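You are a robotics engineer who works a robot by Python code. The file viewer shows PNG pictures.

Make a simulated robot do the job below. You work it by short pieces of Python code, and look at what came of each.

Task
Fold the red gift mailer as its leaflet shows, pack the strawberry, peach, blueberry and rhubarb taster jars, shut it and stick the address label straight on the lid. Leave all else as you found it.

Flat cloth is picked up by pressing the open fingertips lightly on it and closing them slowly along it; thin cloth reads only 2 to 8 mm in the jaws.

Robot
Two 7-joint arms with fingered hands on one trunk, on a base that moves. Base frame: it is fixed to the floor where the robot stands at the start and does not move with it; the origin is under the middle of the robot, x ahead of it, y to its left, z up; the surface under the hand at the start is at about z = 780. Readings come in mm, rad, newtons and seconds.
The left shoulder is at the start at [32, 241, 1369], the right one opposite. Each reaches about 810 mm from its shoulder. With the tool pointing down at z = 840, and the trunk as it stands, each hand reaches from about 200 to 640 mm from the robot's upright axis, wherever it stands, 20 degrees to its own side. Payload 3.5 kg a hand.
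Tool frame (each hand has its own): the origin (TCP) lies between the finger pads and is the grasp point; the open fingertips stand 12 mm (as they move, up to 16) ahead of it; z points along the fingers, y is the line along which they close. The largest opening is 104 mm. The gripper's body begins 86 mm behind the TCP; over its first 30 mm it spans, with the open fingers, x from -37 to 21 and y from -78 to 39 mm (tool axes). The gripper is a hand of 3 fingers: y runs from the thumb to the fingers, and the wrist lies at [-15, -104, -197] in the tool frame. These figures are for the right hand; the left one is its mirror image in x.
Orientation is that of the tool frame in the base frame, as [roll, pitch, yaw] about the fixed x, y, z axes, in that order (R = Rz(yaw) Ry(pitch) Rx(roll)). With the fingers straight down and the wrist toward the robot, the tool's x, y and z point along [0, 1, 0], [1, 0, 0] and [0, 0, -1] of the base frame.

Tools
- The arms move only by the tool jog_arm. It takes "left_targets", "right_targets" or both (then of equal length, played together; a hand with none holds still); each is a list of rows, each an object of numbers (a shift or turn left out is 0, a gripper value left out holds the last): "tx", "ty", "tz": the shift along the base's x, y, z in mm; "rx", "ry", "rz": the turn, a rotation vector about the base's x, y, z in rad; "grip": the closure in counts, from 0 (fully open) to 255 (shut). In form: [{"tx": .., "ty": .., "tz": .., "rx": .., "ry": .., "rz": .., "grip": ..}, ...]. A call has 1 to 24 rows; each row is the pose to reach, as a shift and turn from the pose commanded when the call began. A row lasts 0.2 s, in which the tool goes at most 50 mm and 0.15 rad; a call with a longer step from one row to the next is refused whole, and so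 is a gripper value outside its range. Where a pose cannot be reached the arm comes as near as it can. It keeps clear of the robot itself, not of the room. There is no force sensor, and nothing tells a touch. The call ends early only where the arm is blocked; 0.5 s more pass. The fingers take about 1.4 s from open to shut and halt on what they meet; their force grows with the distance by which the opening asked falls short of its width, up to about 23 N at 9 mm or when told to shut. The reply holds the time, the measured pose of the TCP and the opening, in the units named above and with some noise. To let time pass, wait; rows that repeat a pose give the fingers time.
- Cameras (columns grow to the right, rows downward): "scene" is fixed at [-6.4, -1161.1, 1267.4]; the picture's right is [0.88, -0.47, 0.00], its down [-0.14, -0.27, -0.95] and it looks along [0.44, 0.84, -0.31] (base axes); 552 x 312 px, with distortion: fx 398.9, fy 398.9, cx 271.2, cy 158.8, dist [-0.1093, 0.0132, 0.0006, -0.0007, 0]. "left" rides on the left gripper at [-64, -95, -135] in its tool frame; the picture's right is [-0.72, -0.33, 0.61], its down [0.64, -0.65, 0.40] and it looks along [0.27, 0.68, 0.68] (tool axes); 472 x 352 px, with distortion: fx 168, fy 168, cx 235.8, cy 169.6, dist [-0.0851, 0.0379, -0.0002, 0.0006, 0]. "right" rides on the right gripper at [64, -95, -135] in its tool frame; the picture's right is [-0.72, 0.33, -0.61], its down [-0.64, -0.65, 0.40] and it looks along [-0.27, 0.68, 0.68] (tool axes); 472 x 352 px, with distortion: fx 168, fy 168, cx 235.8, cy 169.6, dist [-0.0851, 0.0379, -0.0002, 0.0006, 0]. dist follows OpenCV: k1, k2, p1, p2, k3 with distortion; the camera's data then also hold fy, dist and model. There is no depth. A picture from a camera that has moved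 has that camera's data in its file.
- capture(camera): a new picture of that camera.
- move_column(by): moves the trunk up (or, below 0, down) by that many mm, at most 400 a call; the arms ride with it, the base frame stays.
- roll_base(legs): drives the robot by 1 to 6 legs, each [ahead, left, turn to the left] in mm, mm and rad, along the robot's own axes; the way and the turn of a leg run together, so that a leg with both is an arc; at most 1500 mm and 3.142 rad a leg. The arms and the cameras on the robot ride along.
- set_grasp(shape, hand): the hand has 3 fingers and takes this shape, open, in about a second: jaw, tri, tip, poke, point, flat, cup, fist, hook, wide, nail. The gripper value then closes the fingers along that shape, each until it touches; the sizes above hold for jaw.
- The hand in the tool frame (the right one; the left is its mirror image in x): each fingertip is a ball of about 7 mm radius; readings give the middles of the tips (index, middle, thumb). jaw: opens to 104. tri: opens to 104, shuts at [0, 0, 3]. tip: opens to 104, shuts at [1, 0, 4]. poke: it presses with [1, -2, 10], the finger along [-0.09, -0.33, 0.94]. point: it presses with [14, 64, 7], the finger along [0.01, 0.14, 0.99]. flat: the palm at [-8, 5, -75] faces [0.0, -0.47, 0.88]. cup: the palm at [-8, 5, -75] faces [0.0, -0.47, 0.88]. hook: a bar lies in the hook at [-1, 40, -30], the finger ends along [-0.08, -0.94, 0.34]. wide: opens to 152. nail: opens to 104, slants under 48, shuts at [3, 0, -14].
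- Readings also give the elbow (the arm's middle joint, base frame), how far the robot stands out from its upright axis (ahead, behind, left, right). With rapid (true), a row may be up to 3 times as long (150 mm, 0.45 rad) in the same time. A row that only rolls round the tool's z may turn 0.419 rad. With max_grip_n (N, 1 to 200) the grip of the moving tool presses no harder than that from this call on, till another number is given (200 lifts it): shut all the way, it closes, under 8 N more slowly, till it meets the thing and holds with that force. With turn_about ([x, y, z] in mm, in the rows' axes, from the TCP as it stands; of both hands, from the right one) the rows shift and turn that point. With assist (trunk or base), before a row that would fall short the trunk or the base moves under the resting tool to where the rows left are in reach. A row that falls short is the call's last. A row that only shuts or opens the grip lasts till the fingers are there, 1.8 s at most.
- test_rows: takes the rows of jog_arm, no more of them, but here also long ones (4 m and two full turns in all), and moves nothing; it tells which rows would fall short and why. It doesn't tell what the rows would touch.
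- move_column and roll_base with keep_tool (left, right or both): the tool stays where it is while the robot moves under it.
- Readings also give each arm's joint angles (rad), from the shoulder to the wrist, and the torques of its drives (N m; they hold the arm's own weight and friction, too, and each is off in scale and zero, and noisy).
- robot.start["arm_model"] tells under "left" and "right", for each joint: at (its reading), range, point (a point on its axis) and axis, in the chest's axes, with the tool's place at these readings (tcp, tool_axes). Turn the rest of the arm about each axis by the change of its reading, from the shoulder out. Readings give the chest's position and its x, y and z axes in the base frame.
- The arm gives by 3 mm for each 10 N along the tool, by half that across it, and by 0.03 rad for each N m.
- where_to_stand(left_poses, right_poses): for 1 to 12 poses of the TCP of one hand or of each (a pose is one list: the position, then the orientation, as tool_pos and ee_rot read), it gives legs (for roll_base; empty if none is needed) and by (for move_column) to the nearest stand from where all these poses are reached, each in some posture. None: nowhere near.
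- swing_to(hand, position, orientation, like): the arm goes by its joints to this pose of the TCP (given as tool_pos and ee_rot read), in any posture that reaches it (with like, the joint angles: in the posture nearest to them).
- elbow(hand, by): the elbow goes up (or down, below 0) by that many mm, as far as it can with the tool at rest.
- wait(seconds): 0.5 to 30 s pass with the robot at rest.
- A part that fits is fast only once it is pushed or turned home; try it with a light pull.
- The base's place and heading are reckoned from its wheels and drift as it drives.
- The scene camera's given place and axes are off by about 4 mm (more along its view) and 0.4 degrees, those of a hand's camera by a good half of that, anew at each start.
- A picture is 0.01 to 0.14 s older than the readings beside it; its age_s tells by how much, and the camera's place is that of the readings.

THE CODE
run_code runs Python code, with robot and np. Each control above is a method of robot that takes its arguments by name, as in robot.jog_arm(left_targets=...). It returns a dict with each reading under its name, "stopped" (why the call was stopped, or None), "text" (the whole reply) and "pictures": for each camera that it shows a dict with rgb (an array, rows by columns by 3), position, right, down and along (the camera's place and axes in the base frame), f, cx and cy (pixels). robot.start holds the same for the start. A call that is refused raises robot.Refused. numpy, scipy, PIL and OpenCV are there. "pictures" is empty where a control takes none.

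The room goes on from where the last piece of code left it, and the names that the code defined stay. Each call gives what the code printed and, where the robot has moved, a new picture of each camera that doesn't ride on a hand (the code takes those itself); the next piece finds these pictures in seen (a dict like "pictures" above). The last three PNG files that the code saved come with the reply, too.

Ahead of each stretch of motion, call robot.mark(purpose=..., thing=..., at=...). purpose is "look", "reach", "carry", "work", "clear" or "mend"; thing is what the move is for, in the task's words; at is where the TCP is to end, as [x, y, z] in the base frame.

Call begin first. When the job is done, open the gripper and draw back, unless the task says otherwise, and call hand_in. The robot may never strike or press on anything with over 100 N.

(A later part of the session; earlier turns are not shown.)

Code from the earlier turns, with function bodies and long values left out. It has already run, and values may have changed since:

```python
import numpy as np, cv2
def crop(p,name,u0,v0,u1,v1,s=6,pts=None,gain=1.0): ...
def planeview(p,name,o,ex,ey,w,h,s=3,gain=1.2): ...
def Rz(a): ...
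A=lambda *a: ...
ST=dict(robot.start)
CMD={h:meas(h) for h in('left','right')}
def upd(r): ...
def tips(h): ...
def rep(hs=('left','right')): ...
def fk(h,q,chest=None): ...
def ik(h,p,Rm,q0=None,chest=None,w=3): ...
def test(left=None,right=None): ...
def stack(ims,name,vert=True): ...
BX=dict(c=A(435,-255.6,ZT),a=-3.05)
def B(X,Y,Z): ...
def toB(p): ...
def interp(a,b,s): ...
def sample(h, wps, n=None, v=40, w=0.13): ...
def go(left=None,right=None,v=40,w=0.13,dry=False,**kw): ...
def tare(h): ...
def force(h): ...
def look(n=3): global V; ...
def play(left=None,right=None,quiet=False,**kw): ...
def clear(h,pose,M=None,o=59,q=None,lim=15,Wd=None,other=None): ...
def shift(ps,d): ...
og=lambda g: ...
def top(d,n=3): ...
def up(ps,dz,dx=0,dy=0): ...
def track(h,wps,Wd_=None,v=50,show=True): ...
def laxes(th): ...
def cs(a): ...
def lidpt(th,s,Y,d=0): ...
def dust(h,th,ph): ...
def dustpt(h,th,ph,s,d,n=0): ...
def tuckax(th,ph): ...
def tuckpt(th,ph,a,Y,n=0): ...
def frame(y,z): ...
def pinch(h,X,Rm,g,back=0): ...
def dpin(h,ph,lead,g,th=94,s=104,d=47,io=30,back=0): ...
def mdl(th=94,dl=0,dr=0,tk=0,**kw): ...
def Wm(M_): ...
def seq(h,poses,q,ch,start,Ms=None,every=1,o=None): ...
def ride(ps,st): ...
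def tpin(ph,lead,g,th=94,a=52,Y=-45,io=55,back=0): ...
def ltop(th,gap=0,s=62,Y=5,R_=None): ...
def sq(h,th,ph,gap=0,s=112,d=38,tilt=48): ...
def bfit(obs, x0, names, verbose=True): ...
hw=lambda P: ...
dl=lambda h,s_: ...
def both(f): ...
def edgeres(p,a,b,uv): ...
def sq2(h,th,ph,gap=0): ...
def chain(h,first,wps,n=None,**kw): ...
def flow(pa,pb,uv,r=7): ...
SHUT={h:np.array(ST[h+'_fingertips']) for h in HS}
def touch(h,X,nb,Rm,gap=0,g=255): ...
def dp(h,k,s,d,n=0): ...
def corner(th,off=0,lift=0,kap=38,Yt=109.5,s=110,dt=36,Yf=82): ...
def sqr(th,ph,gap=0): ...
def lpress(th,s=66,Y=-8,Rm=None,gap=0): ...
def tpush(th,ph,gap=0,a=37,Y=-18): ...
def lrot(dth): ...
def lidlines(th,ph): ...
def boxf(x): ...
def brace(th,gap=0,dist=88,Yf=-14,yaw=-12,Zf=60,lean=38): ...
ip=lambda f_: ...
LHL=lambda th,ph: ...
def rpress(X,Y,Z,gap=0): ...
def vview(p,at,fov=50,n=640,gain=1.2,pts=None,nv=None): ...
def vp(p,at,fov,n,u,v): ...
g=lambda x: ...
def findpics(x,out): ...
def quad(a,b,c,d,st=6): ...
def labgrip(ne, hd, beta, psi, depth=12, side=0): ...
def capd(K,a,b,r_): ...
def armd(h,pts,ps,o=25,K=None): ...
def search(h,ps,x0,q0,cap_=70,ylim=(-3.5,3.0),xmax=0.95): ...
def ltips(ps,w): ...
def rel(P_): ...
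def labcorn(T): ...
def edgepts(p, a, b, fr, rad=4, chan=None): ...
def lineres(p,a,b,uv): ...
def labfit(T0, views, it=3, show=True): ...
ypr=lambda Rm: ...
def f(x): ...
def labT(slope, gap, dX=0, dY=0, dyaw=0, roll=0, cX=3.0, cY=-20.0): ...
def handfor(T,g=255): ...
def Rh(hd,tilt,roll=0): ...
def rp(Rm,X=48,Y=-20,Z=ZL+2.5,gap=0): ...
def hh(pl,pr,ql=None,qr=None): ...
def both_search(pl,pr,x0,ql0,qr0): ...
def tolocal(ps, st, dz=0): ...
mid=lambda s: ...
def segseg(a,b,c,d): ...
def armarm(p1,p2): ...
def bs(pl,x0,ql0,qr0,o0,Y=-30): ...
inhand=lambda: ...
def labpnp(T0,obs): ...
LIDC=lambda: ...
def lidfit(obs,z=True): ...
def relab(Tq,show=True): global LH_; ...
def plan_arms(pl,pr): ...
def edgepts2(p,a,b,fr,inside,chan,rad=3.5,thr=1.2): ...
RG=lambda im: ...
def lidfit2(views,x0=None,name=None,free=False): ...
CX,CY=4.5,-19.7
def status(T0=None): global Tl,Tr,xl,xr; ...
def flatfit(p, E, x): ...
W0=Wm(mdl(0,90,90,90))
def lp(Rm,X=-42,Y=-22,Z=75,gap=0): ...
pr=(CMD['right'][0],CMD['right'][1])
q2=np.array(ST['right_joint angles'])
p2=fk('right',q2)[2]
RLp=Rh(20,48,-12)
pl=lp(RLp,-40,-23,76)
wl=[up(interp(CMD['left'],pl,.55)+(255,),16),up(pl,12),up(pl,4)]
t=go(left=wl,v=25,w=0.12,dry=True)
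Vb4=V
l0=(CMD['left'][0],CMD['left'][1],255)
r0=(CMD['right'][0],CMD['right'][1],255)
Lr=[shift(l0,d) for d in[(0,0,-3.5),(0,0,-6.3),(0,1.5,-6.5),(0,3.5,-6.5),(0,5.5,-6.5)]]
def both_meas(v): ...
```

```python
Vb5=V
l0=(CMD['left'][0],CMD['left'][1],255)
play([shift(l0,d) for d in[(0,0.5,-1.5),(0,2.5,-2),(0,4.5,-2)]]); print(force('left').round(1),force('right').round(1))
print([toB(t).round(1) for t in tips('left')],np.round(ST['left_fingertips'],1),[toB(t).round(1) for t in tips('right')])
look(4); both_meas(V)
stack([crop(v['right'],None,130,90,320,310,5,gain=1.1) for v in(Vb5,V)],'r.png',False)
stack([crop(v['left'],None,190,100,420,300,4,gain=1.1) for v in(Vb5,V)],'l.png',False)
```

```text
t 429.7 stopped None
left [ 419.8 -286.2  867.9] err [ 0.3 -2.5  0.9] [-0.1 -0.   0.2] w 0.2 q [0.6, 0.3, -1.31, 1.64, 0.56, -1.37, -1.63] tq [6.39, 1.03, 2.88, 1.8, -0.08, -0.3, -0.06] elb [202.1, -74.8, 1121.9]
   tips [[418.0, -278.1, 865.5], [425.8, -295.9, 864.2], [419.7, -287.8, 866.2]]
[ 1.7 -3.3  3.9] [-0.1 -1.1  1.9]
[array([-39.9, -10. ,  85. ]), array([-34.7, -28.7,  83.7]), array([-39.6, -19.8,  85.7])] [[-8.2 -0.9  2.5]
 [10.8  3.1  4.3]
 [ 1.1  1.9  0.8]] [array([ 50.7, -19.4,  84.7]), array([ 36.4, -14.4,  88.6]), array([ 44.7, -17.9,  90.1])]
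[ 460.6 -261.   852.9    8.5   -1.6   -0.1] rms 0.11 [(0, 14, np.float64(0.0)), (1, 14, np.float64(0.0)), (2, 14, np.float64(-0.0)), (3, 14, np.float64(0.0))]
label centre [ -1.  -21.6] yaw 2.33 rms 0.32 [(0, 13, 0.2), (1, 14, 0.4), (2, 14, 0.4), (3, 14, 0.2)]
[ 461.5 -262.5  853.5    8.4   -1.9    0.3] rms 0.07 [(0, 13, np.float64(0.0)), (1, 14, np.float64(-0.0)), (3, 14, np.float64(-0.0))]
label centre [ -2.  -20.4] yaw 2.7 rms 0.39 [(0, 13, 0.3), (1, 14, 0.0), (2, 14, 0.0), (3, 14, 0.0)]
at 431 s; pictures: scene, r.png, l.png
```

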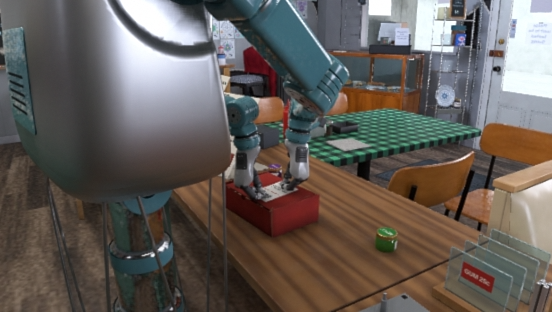

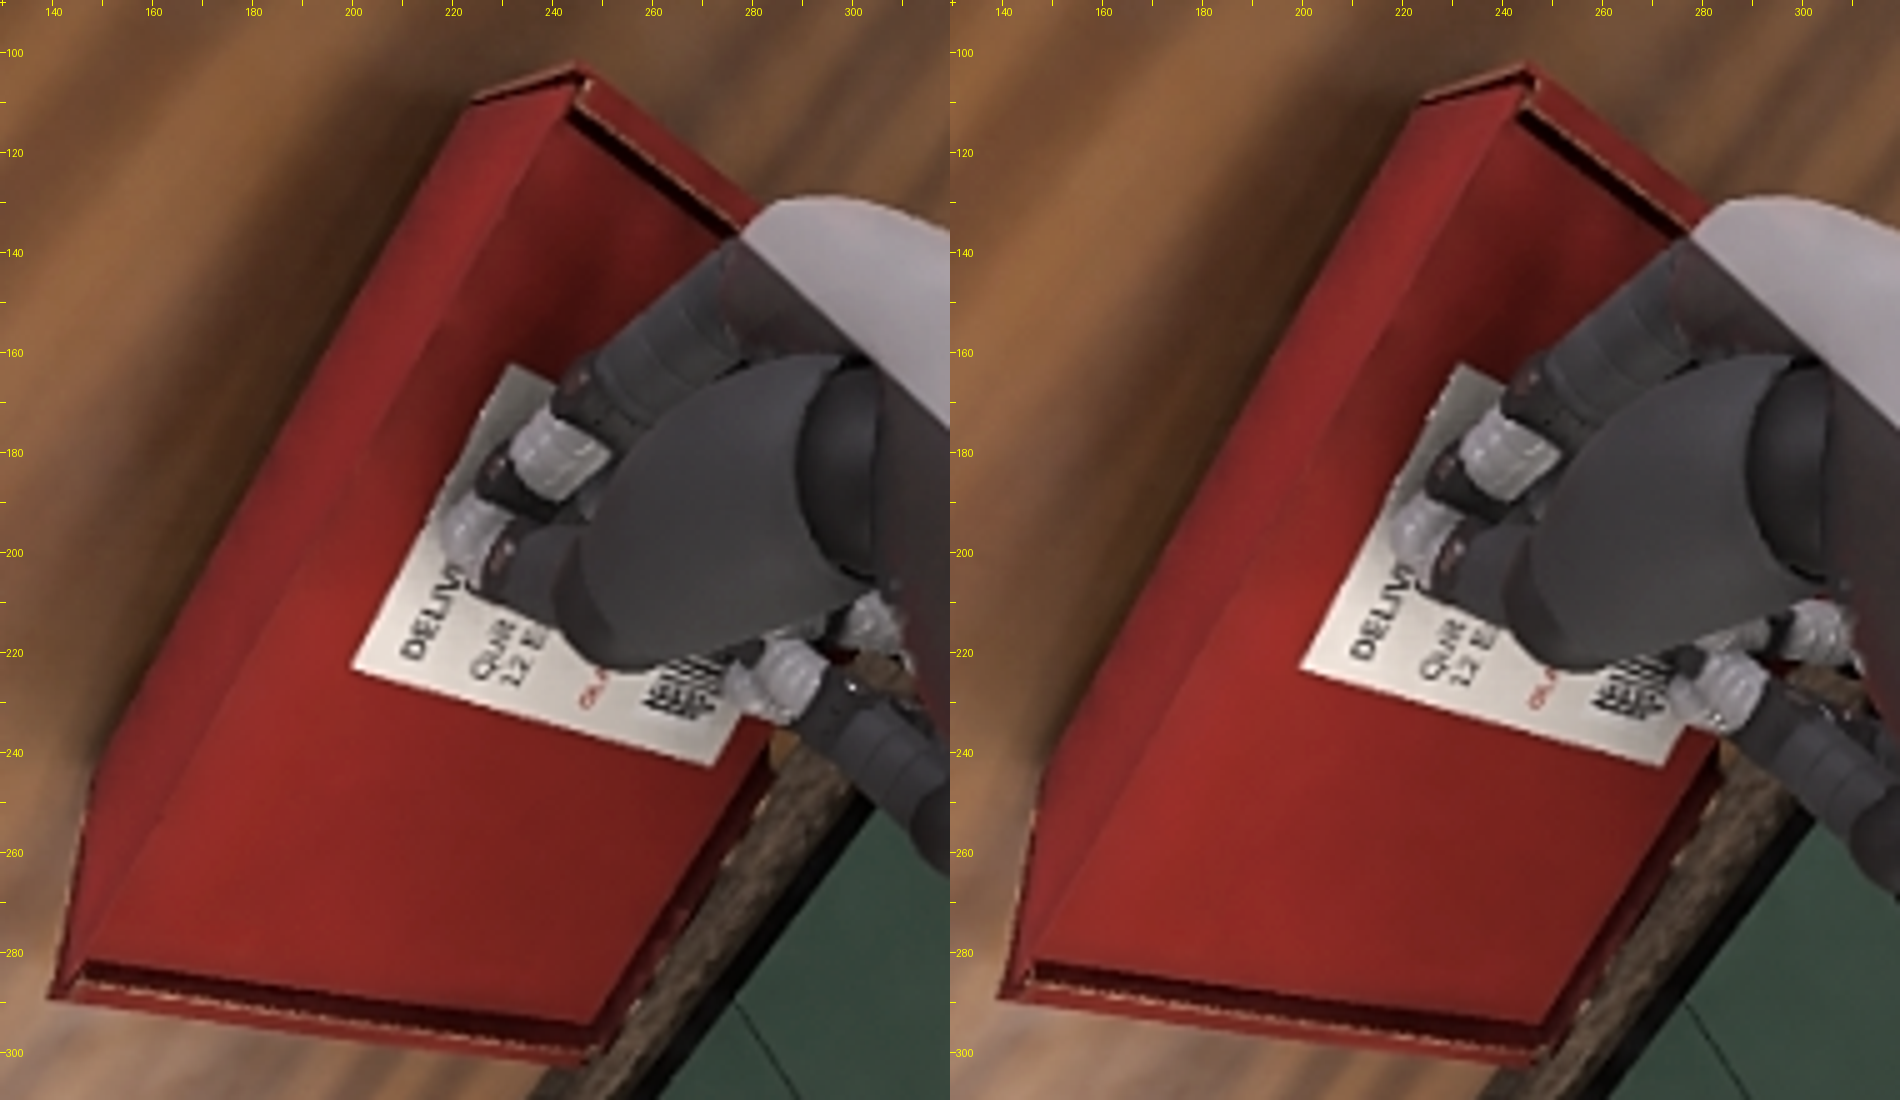

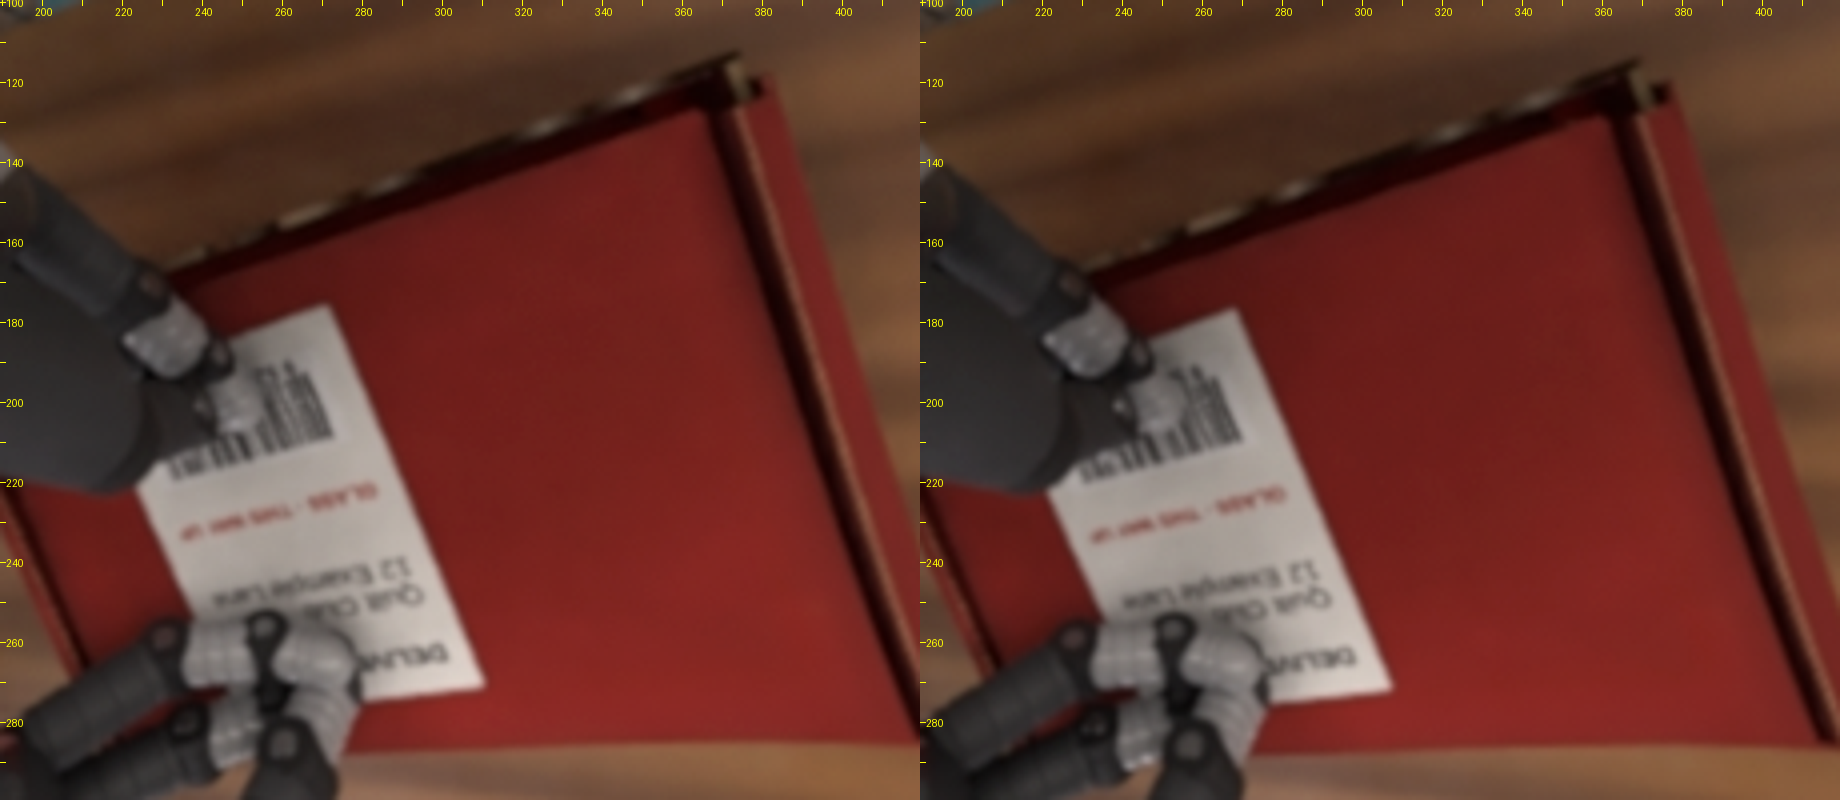

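```python
l0=(CMD['left'][0],CMD['left'][1],255); r0=(CMD['right'][0],CMD['right'][1],255)
robot.mark(purpose='work',thing='address label',at=(l0[0]+A(0,-2,-3)).round().tolist())
play([shift(l0,d) for d in[(0,-1,-1.5),(0,-2,-3)]],[up(r0,d) for d in[-2,-4]]); print(force('left').round(1),force('right').round(1))
print([toB(t).round(1) for t in tips('left')],[toB(t).round(1) for t in tips('right')])
look(3); both_meas(V)
crop(V['scene'],'s.png',210,130,330,245,8,gain=1.3)
```

```text
t 432.1 stopped None
left [ 418.7 -286.5  866.8] err [-1.1 -0.8  2.8] [-0.2 -0.1  0.1] w 0.2 q [0.6, 0.3, -1.32, 1.63, 0.56, -1.37, -1.63] tq [5.44, -0.49, 1.69, 1.29, 0.39, 0.07, -0.02] elb [199.1, -77.2, 1120.4]
   tips [[418.5, -280.0, 864.3], [425.6, -296.0, 864.1], [418.6, -288.1, 865.1]]
right [ 504.5 -274.8  868.4] err [-0.7 -1.7  3.2] [-0.1 -0.1  0.2] w 0.2 q [0.93, 0.0, -1.4, 0.87, -2.01, 1.25, -0.42] tq [10.25, -1.59, 1.99, 0.74, -0.58, -0.35, 0.16] elb [394.1, -558.4, 1181.4]
   tips [[510.1, -274.3, 864.7], [494.2, -271.5, 867.8], [502.3, -273.0, 868.1]]
[-0.1  0.1  9.2] [-3.2 -3.9 10.6]
[array([-39.7, -11.9,  83.8]), array([-34.9, -28.7,  83.6]), array([-40.7, -20. ,  84.6])] [array([ 51.8, -19.6,  84.2]), array([ 36.5, -14.6,  87.3]), array([ 44.3, -17.2,  87.6])]
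[ 460.1 -261.9  852.3    8.5   -1.5    0.1] rms 0.1 [(0, 14, np.float64(0.0)), (1, 14, np.float64(-0.0)), (2, 14, np.float64(-0.0)), (3, 14, np.float64(-0.0))]
label centre [ -1.1 -21.5] yaw 2.46 rms 0.4 [(0, 12, 0.3), (1, 14, 0.5), (2, 14, 0.4), (3, 14, 0.2)]
[ 460.5 -260.4  852.8    8.3   -2.     0.4] rms 0.08 [(0, 14, np.float64(0.0)), (1, 13, np.float64(-0.0)), (3, 14, np.float64(0.0))]
label centre [ -1.4 -20.6] yaw 3.04 rms 0.38 [(0, 14, 0.4), (1, 13, 0.0), (2, 14, 0.1), (3, 14, 0.0)]
at 433 s; pictures: scene, s.png
```

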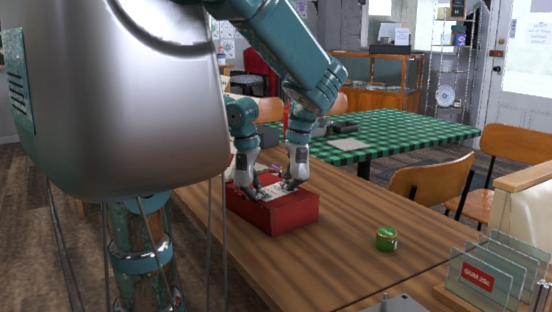

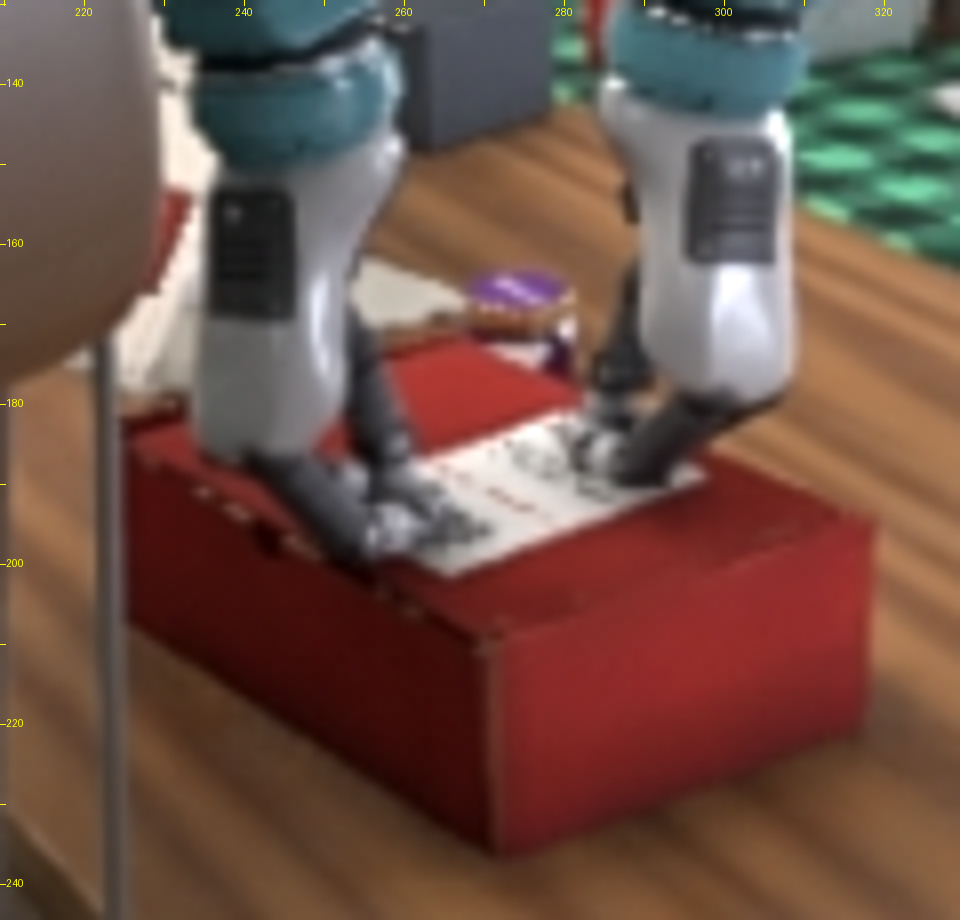

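```python
l0=(CMD['left'][0],CMD['left'][1],255); r0=(CMD['right'][0],CMD['right'][1],255)
Lr=[shift(l0,d)[:2]+(g,) for d,g in[((0,0,8),255),((-2,5,28),255),((-6,20,58),200),((-10,45,88),130),((-14,75,112),60),((-16,100,128),0),((-16,115,135),0),((-16,120,137),0)]]
Rr=[shift(r0,d) for d in[(0,0,5),(-3,0,11),(-14,0,14),(-28,0,13),(-39,0,9),(-42,0,4),(-42,0,1),(-42,0,-1)]]
t=test(Lr,Rr); print(t[:30]); assert t.startswith('every row')
q1=q2=None
for a,b in zip(Lr,Rr):
    q1,e,p1=ik('left',a[0],a[1],q1); q2,e,p2=ik('right',b[0],b[1],q2); print(round(armarm(p1,p2)),hh(a,b),min(armd('left',p1,a,59).values()).round(),end='; ')
robot.mark(purpose='work',thing='address label',at=Rr[-1][0].round().tolist())
play(Lr,Rr); print(force('right').round(1),[toB(t).round(1) for t in tips('right')])
look(4); Vb6=V
crop(V['left'],'l.png',100,100,400,352,5,gain=1.2)
crop(V['right'],'r.png',100,60,350,332,5,gain=1.1)
```

```text
every row is in reach
left fin
54 (51, 'thumbtip', 'mid') 328.0; 57 (55, 'midtip', 'mid') 334.0; 57 (61, 'thumbtip', 'thumbbase') 338.0; 63 (63, 'midtip', 'thumbbase') 338.0; 83 (83, 'midtip', 'thumbbase') 335.0; 107 (109, 'midtip', 'ring') 333.0; 122 (121, 'mid', 'ring') 330.0; 127 (125, 'mid', 'ring') 329.0; t 437.3 stopped None
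left [ 384.4 -169.8 1000. ] err [-2.1 -0.4 -1. ] [0.2 0.  0.2] w 92.3 q [0.69, 0.73, -1.12, 2.2, 0.85, -1.61, -1.63] tq [8.19, 1.67, 4.12, 2.25, -0.11, 0.04, -0.02] elb [162.5, 39.7, 1186.7]
   tips [[350.5, -187.7, 960.0], [358.7, -202.5, 962.5], [418.6, -145.9, 1032.5]]
right [ 461.4 -281.4  867.1] err [-2.3 -2.1  2.9] [-0.2 -0.1  0.2] w 0.2 q [0.88, 0.1, -1.44, 1.13, -2.07, 1.27, -0.24] tq [9.3, -1.4, 2.3, 1.4, -0.39, -0.31, 0.12] elb [392.9, -589.8, 1171.3]
   tips [[467.0, -280.9, 863.4], [451.1, -278.1, 866.5], [459.8, -280.7, 867.9]]
[-1.1 -3.4 10.2] [array([  8.2, -19.9,  82.9]), array([ -7.1, -14.8,  86. ]), array([  1.2, -18.7,  87.4])]
at 439 s; pictures: scene, l.png, r.png
```

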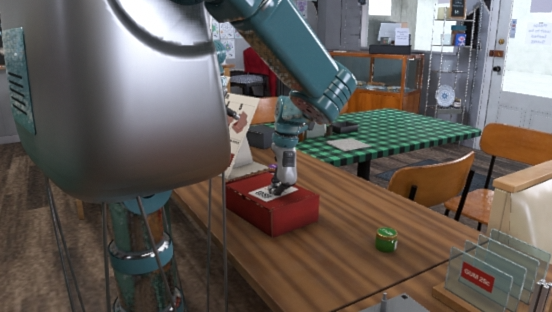

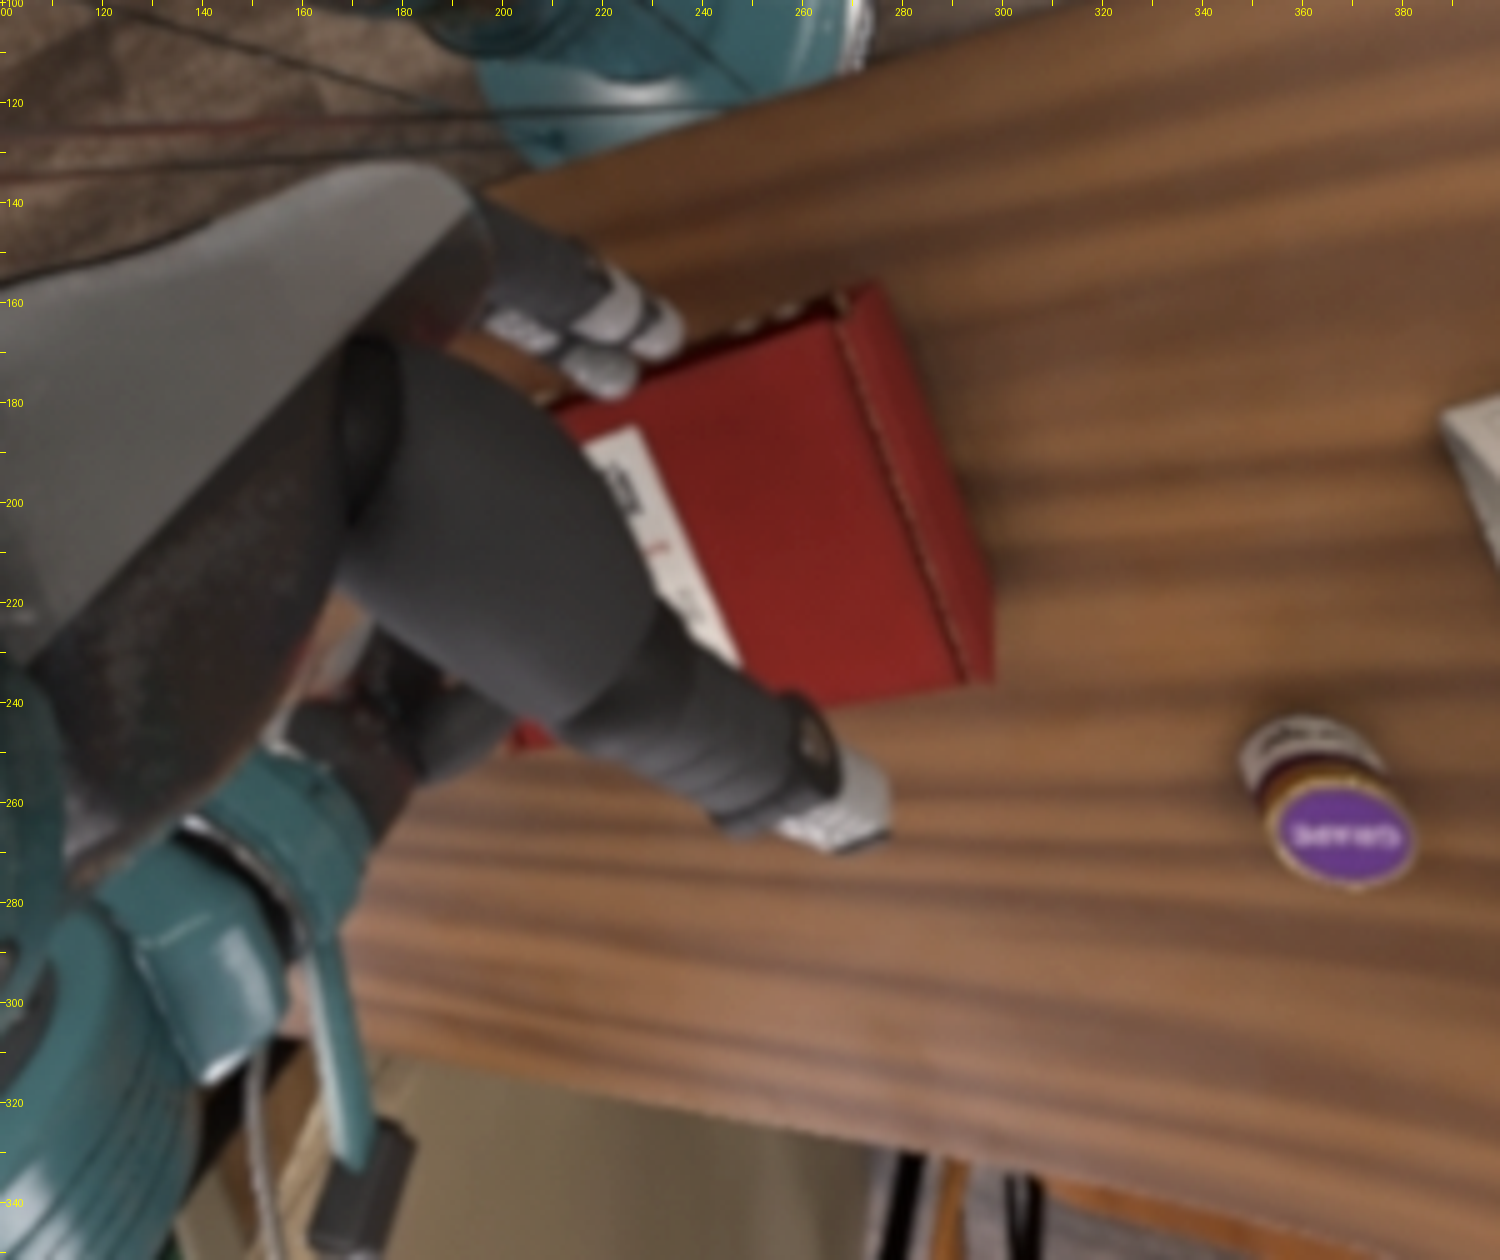

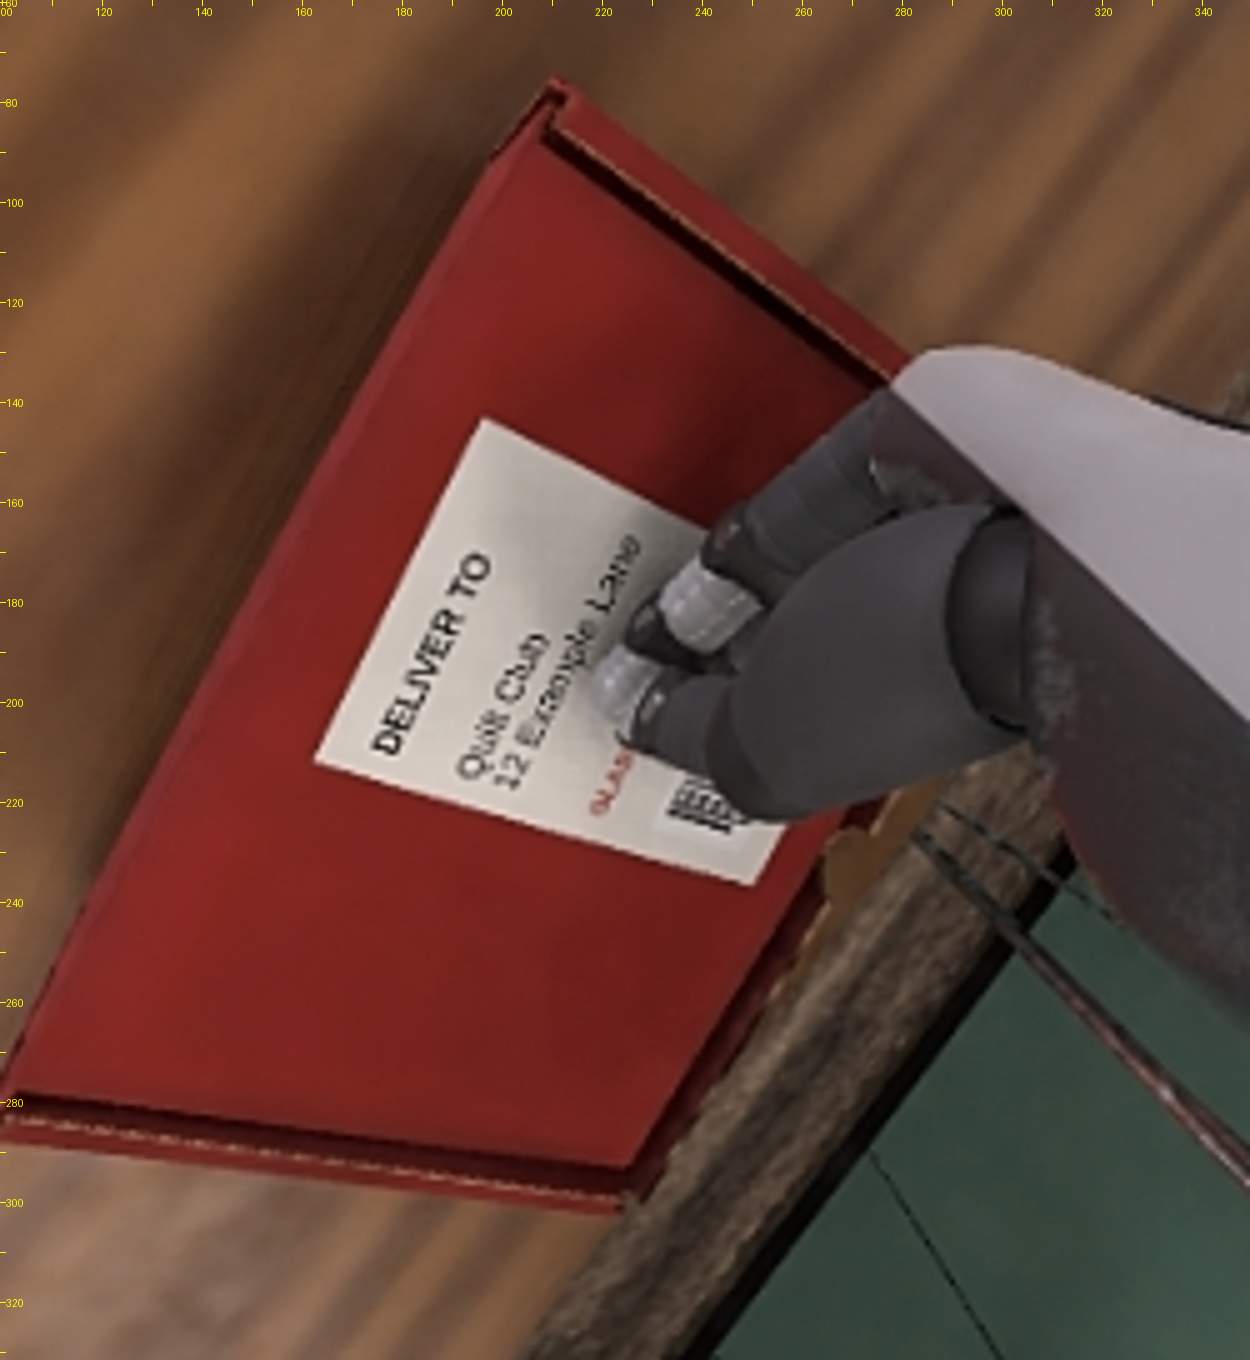

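```python
def rmeas(p):
    xr=lidfit2([(p,{0:[(0.02,0.35)],1:[(0.45,0.95)],3:[(0.05,0.9)]})],free=True)
    return flatfit(p,{0:(0.04,0.25),1:(0.65,0.97),2:(0.05,0.95),3:(0.04,0.96)},xr)
rmeas(Vb6['right'])
r0=(CMD['right'][0],CMD['right'][1],255)
play(None,[shift(r0,d) for d in[(0,1,1.2),(0,4,1.6),(0,7,1.6)]]); print(force('right').round(1),[toB(t).round(1) for t in tips('right')])
look(4); rmeas(V['right'])
stack([crop(v['right'],None,95,65,290,310,4,gain=1.1) for v in(Vb6,V)],'r.png',False)
```

```text
[ 460.8 -261.4  852.9    8.5   -1.8    0.6] rms 0.05 [(0, 14, np.float64(0.0)), (1, 14, np.float64(-0.0)), (3, 14, np.float64(-0.0))]
label centre [ -2.1 -20.1] yaw 2.69 rms 0.08 [(0, 14, 0.1), (1, 14, 0.0), (2, 14, 0.0), (3, 14, 0.0)]
t 441.5 stopped None
right [ 461.7 -275.2  868. ] err [-0.9 -2.8  2.2] [-0.2 -0.2  0.1] w 0.2 q [0.88, 0.07, -1.44, 1.11, -2.07, 1.27, -0.24] tq [9.65, -3.05, 2.78, 2.2, 0.1, -0.25, 0.06] elb [389.8, -581.8, 1172.8]
   tips [[467.3, -274.7, 864.3], [451.4, -271.9, 867.4], [460.1, -274.8, 869.3]]
[ 0.4 -4.3  7.7] [array([  9.5, -13.8,  83.8]), array([-5.8, -8.7, 86.9]), array([  2.3, -12.8,  88.8])]
[ 460.3 -262.2  853.1    8.6   -1.7    0.6] rms 0.07 [(0, 14, np.float64(-0.0)), (1, 14, np.float64(-0.0)), (3, 14, np.float64(-0.0))]
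label centre [ -2.1 -20.2] yaw 2.64 rms 0.09 [(0, 9, 0.0), (1, 14, -0.0), (2, 14, 0.0), (3, 14, -0.0)]
at 443 s; pictures: scene, r.png
```

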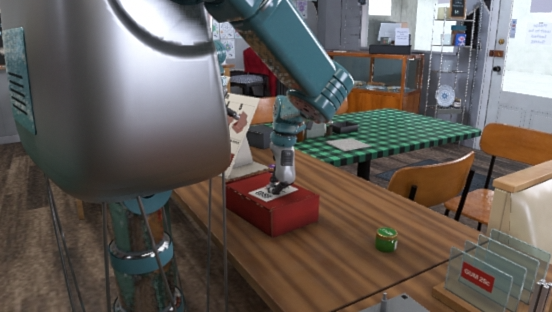

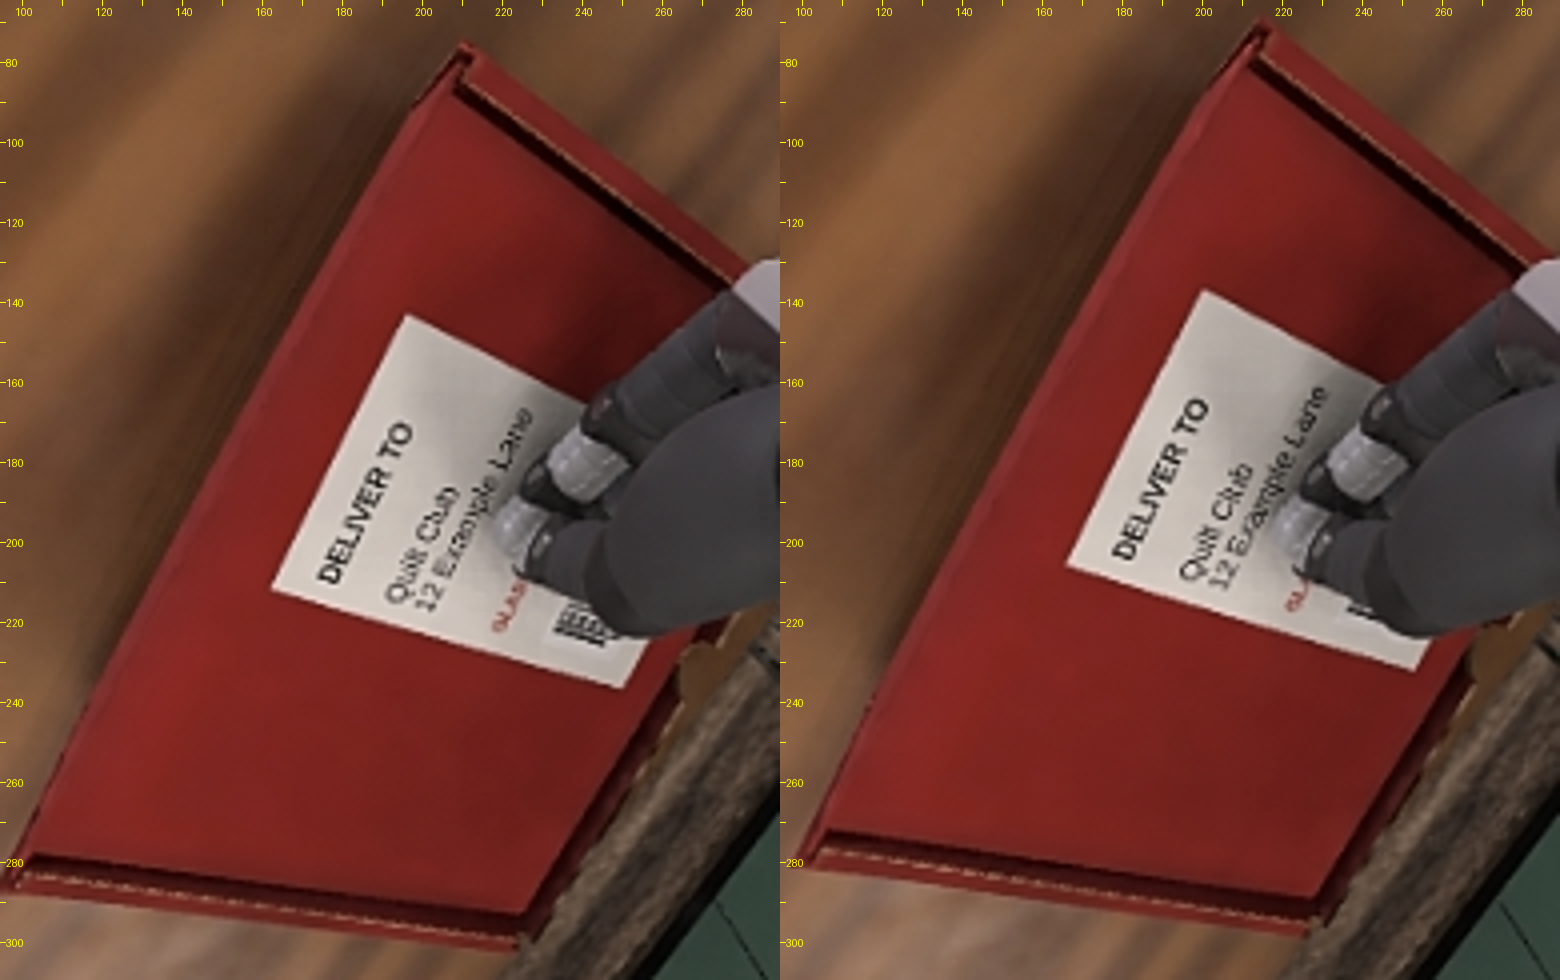

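```python
r0=(CMD['right'][0],CMD['right'][1],255)
Rr=[shift(r0,d)[:2]+(g,) for d,g in[((0,-2,9),255),((-2,-8,32),255),((-10,-26,65),200),((-22,-52,98),130),((-34,-82,124),60),((-44,-110,140),0),((-50,-128,147),0),((-52,-135,149),0)]]
t=test(None,Rr); print(t[:30]); assert t.startswith('every row')
robot.mark(purpose='clear',thing='mailer',at=Rr[-1][0].round().tolist())
play(None,Rr)
r=robot.wait(seconds=3); upd(r); rep(['left','right'])
look(5)
xr=lidfit2([(V['right'],{0:[(0.03,0.4)],1:[(0.3,0.95)],3:[(0.05,0.95)]})],free=True)
flatfit(V['right'],{0:(0.04,0.96),1:(0.04,0.96),2:(0.05,0.95),3:(0.04,0.96)},xr)
crop(V['right'],'r.png',40,100,320,352,5,gain=1.2)
crop(V['scene'],'s.png',160,60,420,270,6,gain=1.2)
planeview(V['right'],'t.png',B(115,150,74),Rz(BX['a'])@A(0,-1,0),Rz(BX['a'])@A(-1,0,0),300,220,s=4,gain=1.2);
```

```text
every row is in reach
right fi
t 447.3 stopped None
right [ 428.5 -414.6 1016.7] err [-2.4 -1.1  1.9] [ 0.2  0.1 -0.1] w 95.5 q [0.97, 0.65, -1.32, 2.04, -1.91, 1.56, 0.04] tq [10.47, 0.51, 4.95, 1.97, 0.19, -0.04, 0.05] elb [412.5, -752.0, 1224.2]
   tips [[424.5, -454.7, 975.3], [407.8, -453.8, 977.5], [437.2, -370.6, 1054.3]]
t 450.3 stopped None
left [ 384.3 -169.9 1000.9] err [-2.2 -0.5 -0.1] [0.2 0.  0.2] w 95.4 q [0.69, 0.73, -1.12, 2.2, 0.85, -1.61, -1.63] tq [7.77, 2.1, 4.28, 2.56, -0.04, 0.12, -0.05] elb [163.4, 36.7, 1183.1]
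   tips [[347.9, -189.8, 960.2], [356.4, -204.4, 960.6], [421.1, -143.6, 1039.1]]
right [ 428.5 -414.5 1016.6] err [-2.4 -1.   1.8] [ 0.2  0.1 -0.1] w 96.6 q [0.97, 0.65, -1.32, 2.04, -1.91, 1.56, 0.04] tq [9.89, 0.95, 4.82, 2.47, 0.13, -0.12, 0.05] elb [412.5, -752.0, 1224.2]
   tips [[424.8, -455.5, 974.5], [407.5, -454.7, 975.6], [438.3, -370.1, 1053.5]]
[ 454.3 -257.2  843.     7.7   -2.8    2.6] rms 0.12 [(0, 14, np.float64(0.0)), (1, 14, np.float64(-0.0)), (3, 14, np.float64(-0.0))]
label centre [  2.1 -20.1] yaw 3.1 rms 0.68 [(0, 14, 1.1), (1, 14, 0.2), (2, 14, 0.7), (3, 14, 0.3)]
at 452 s; pictures: scene, r.png, s.png, t.png
```

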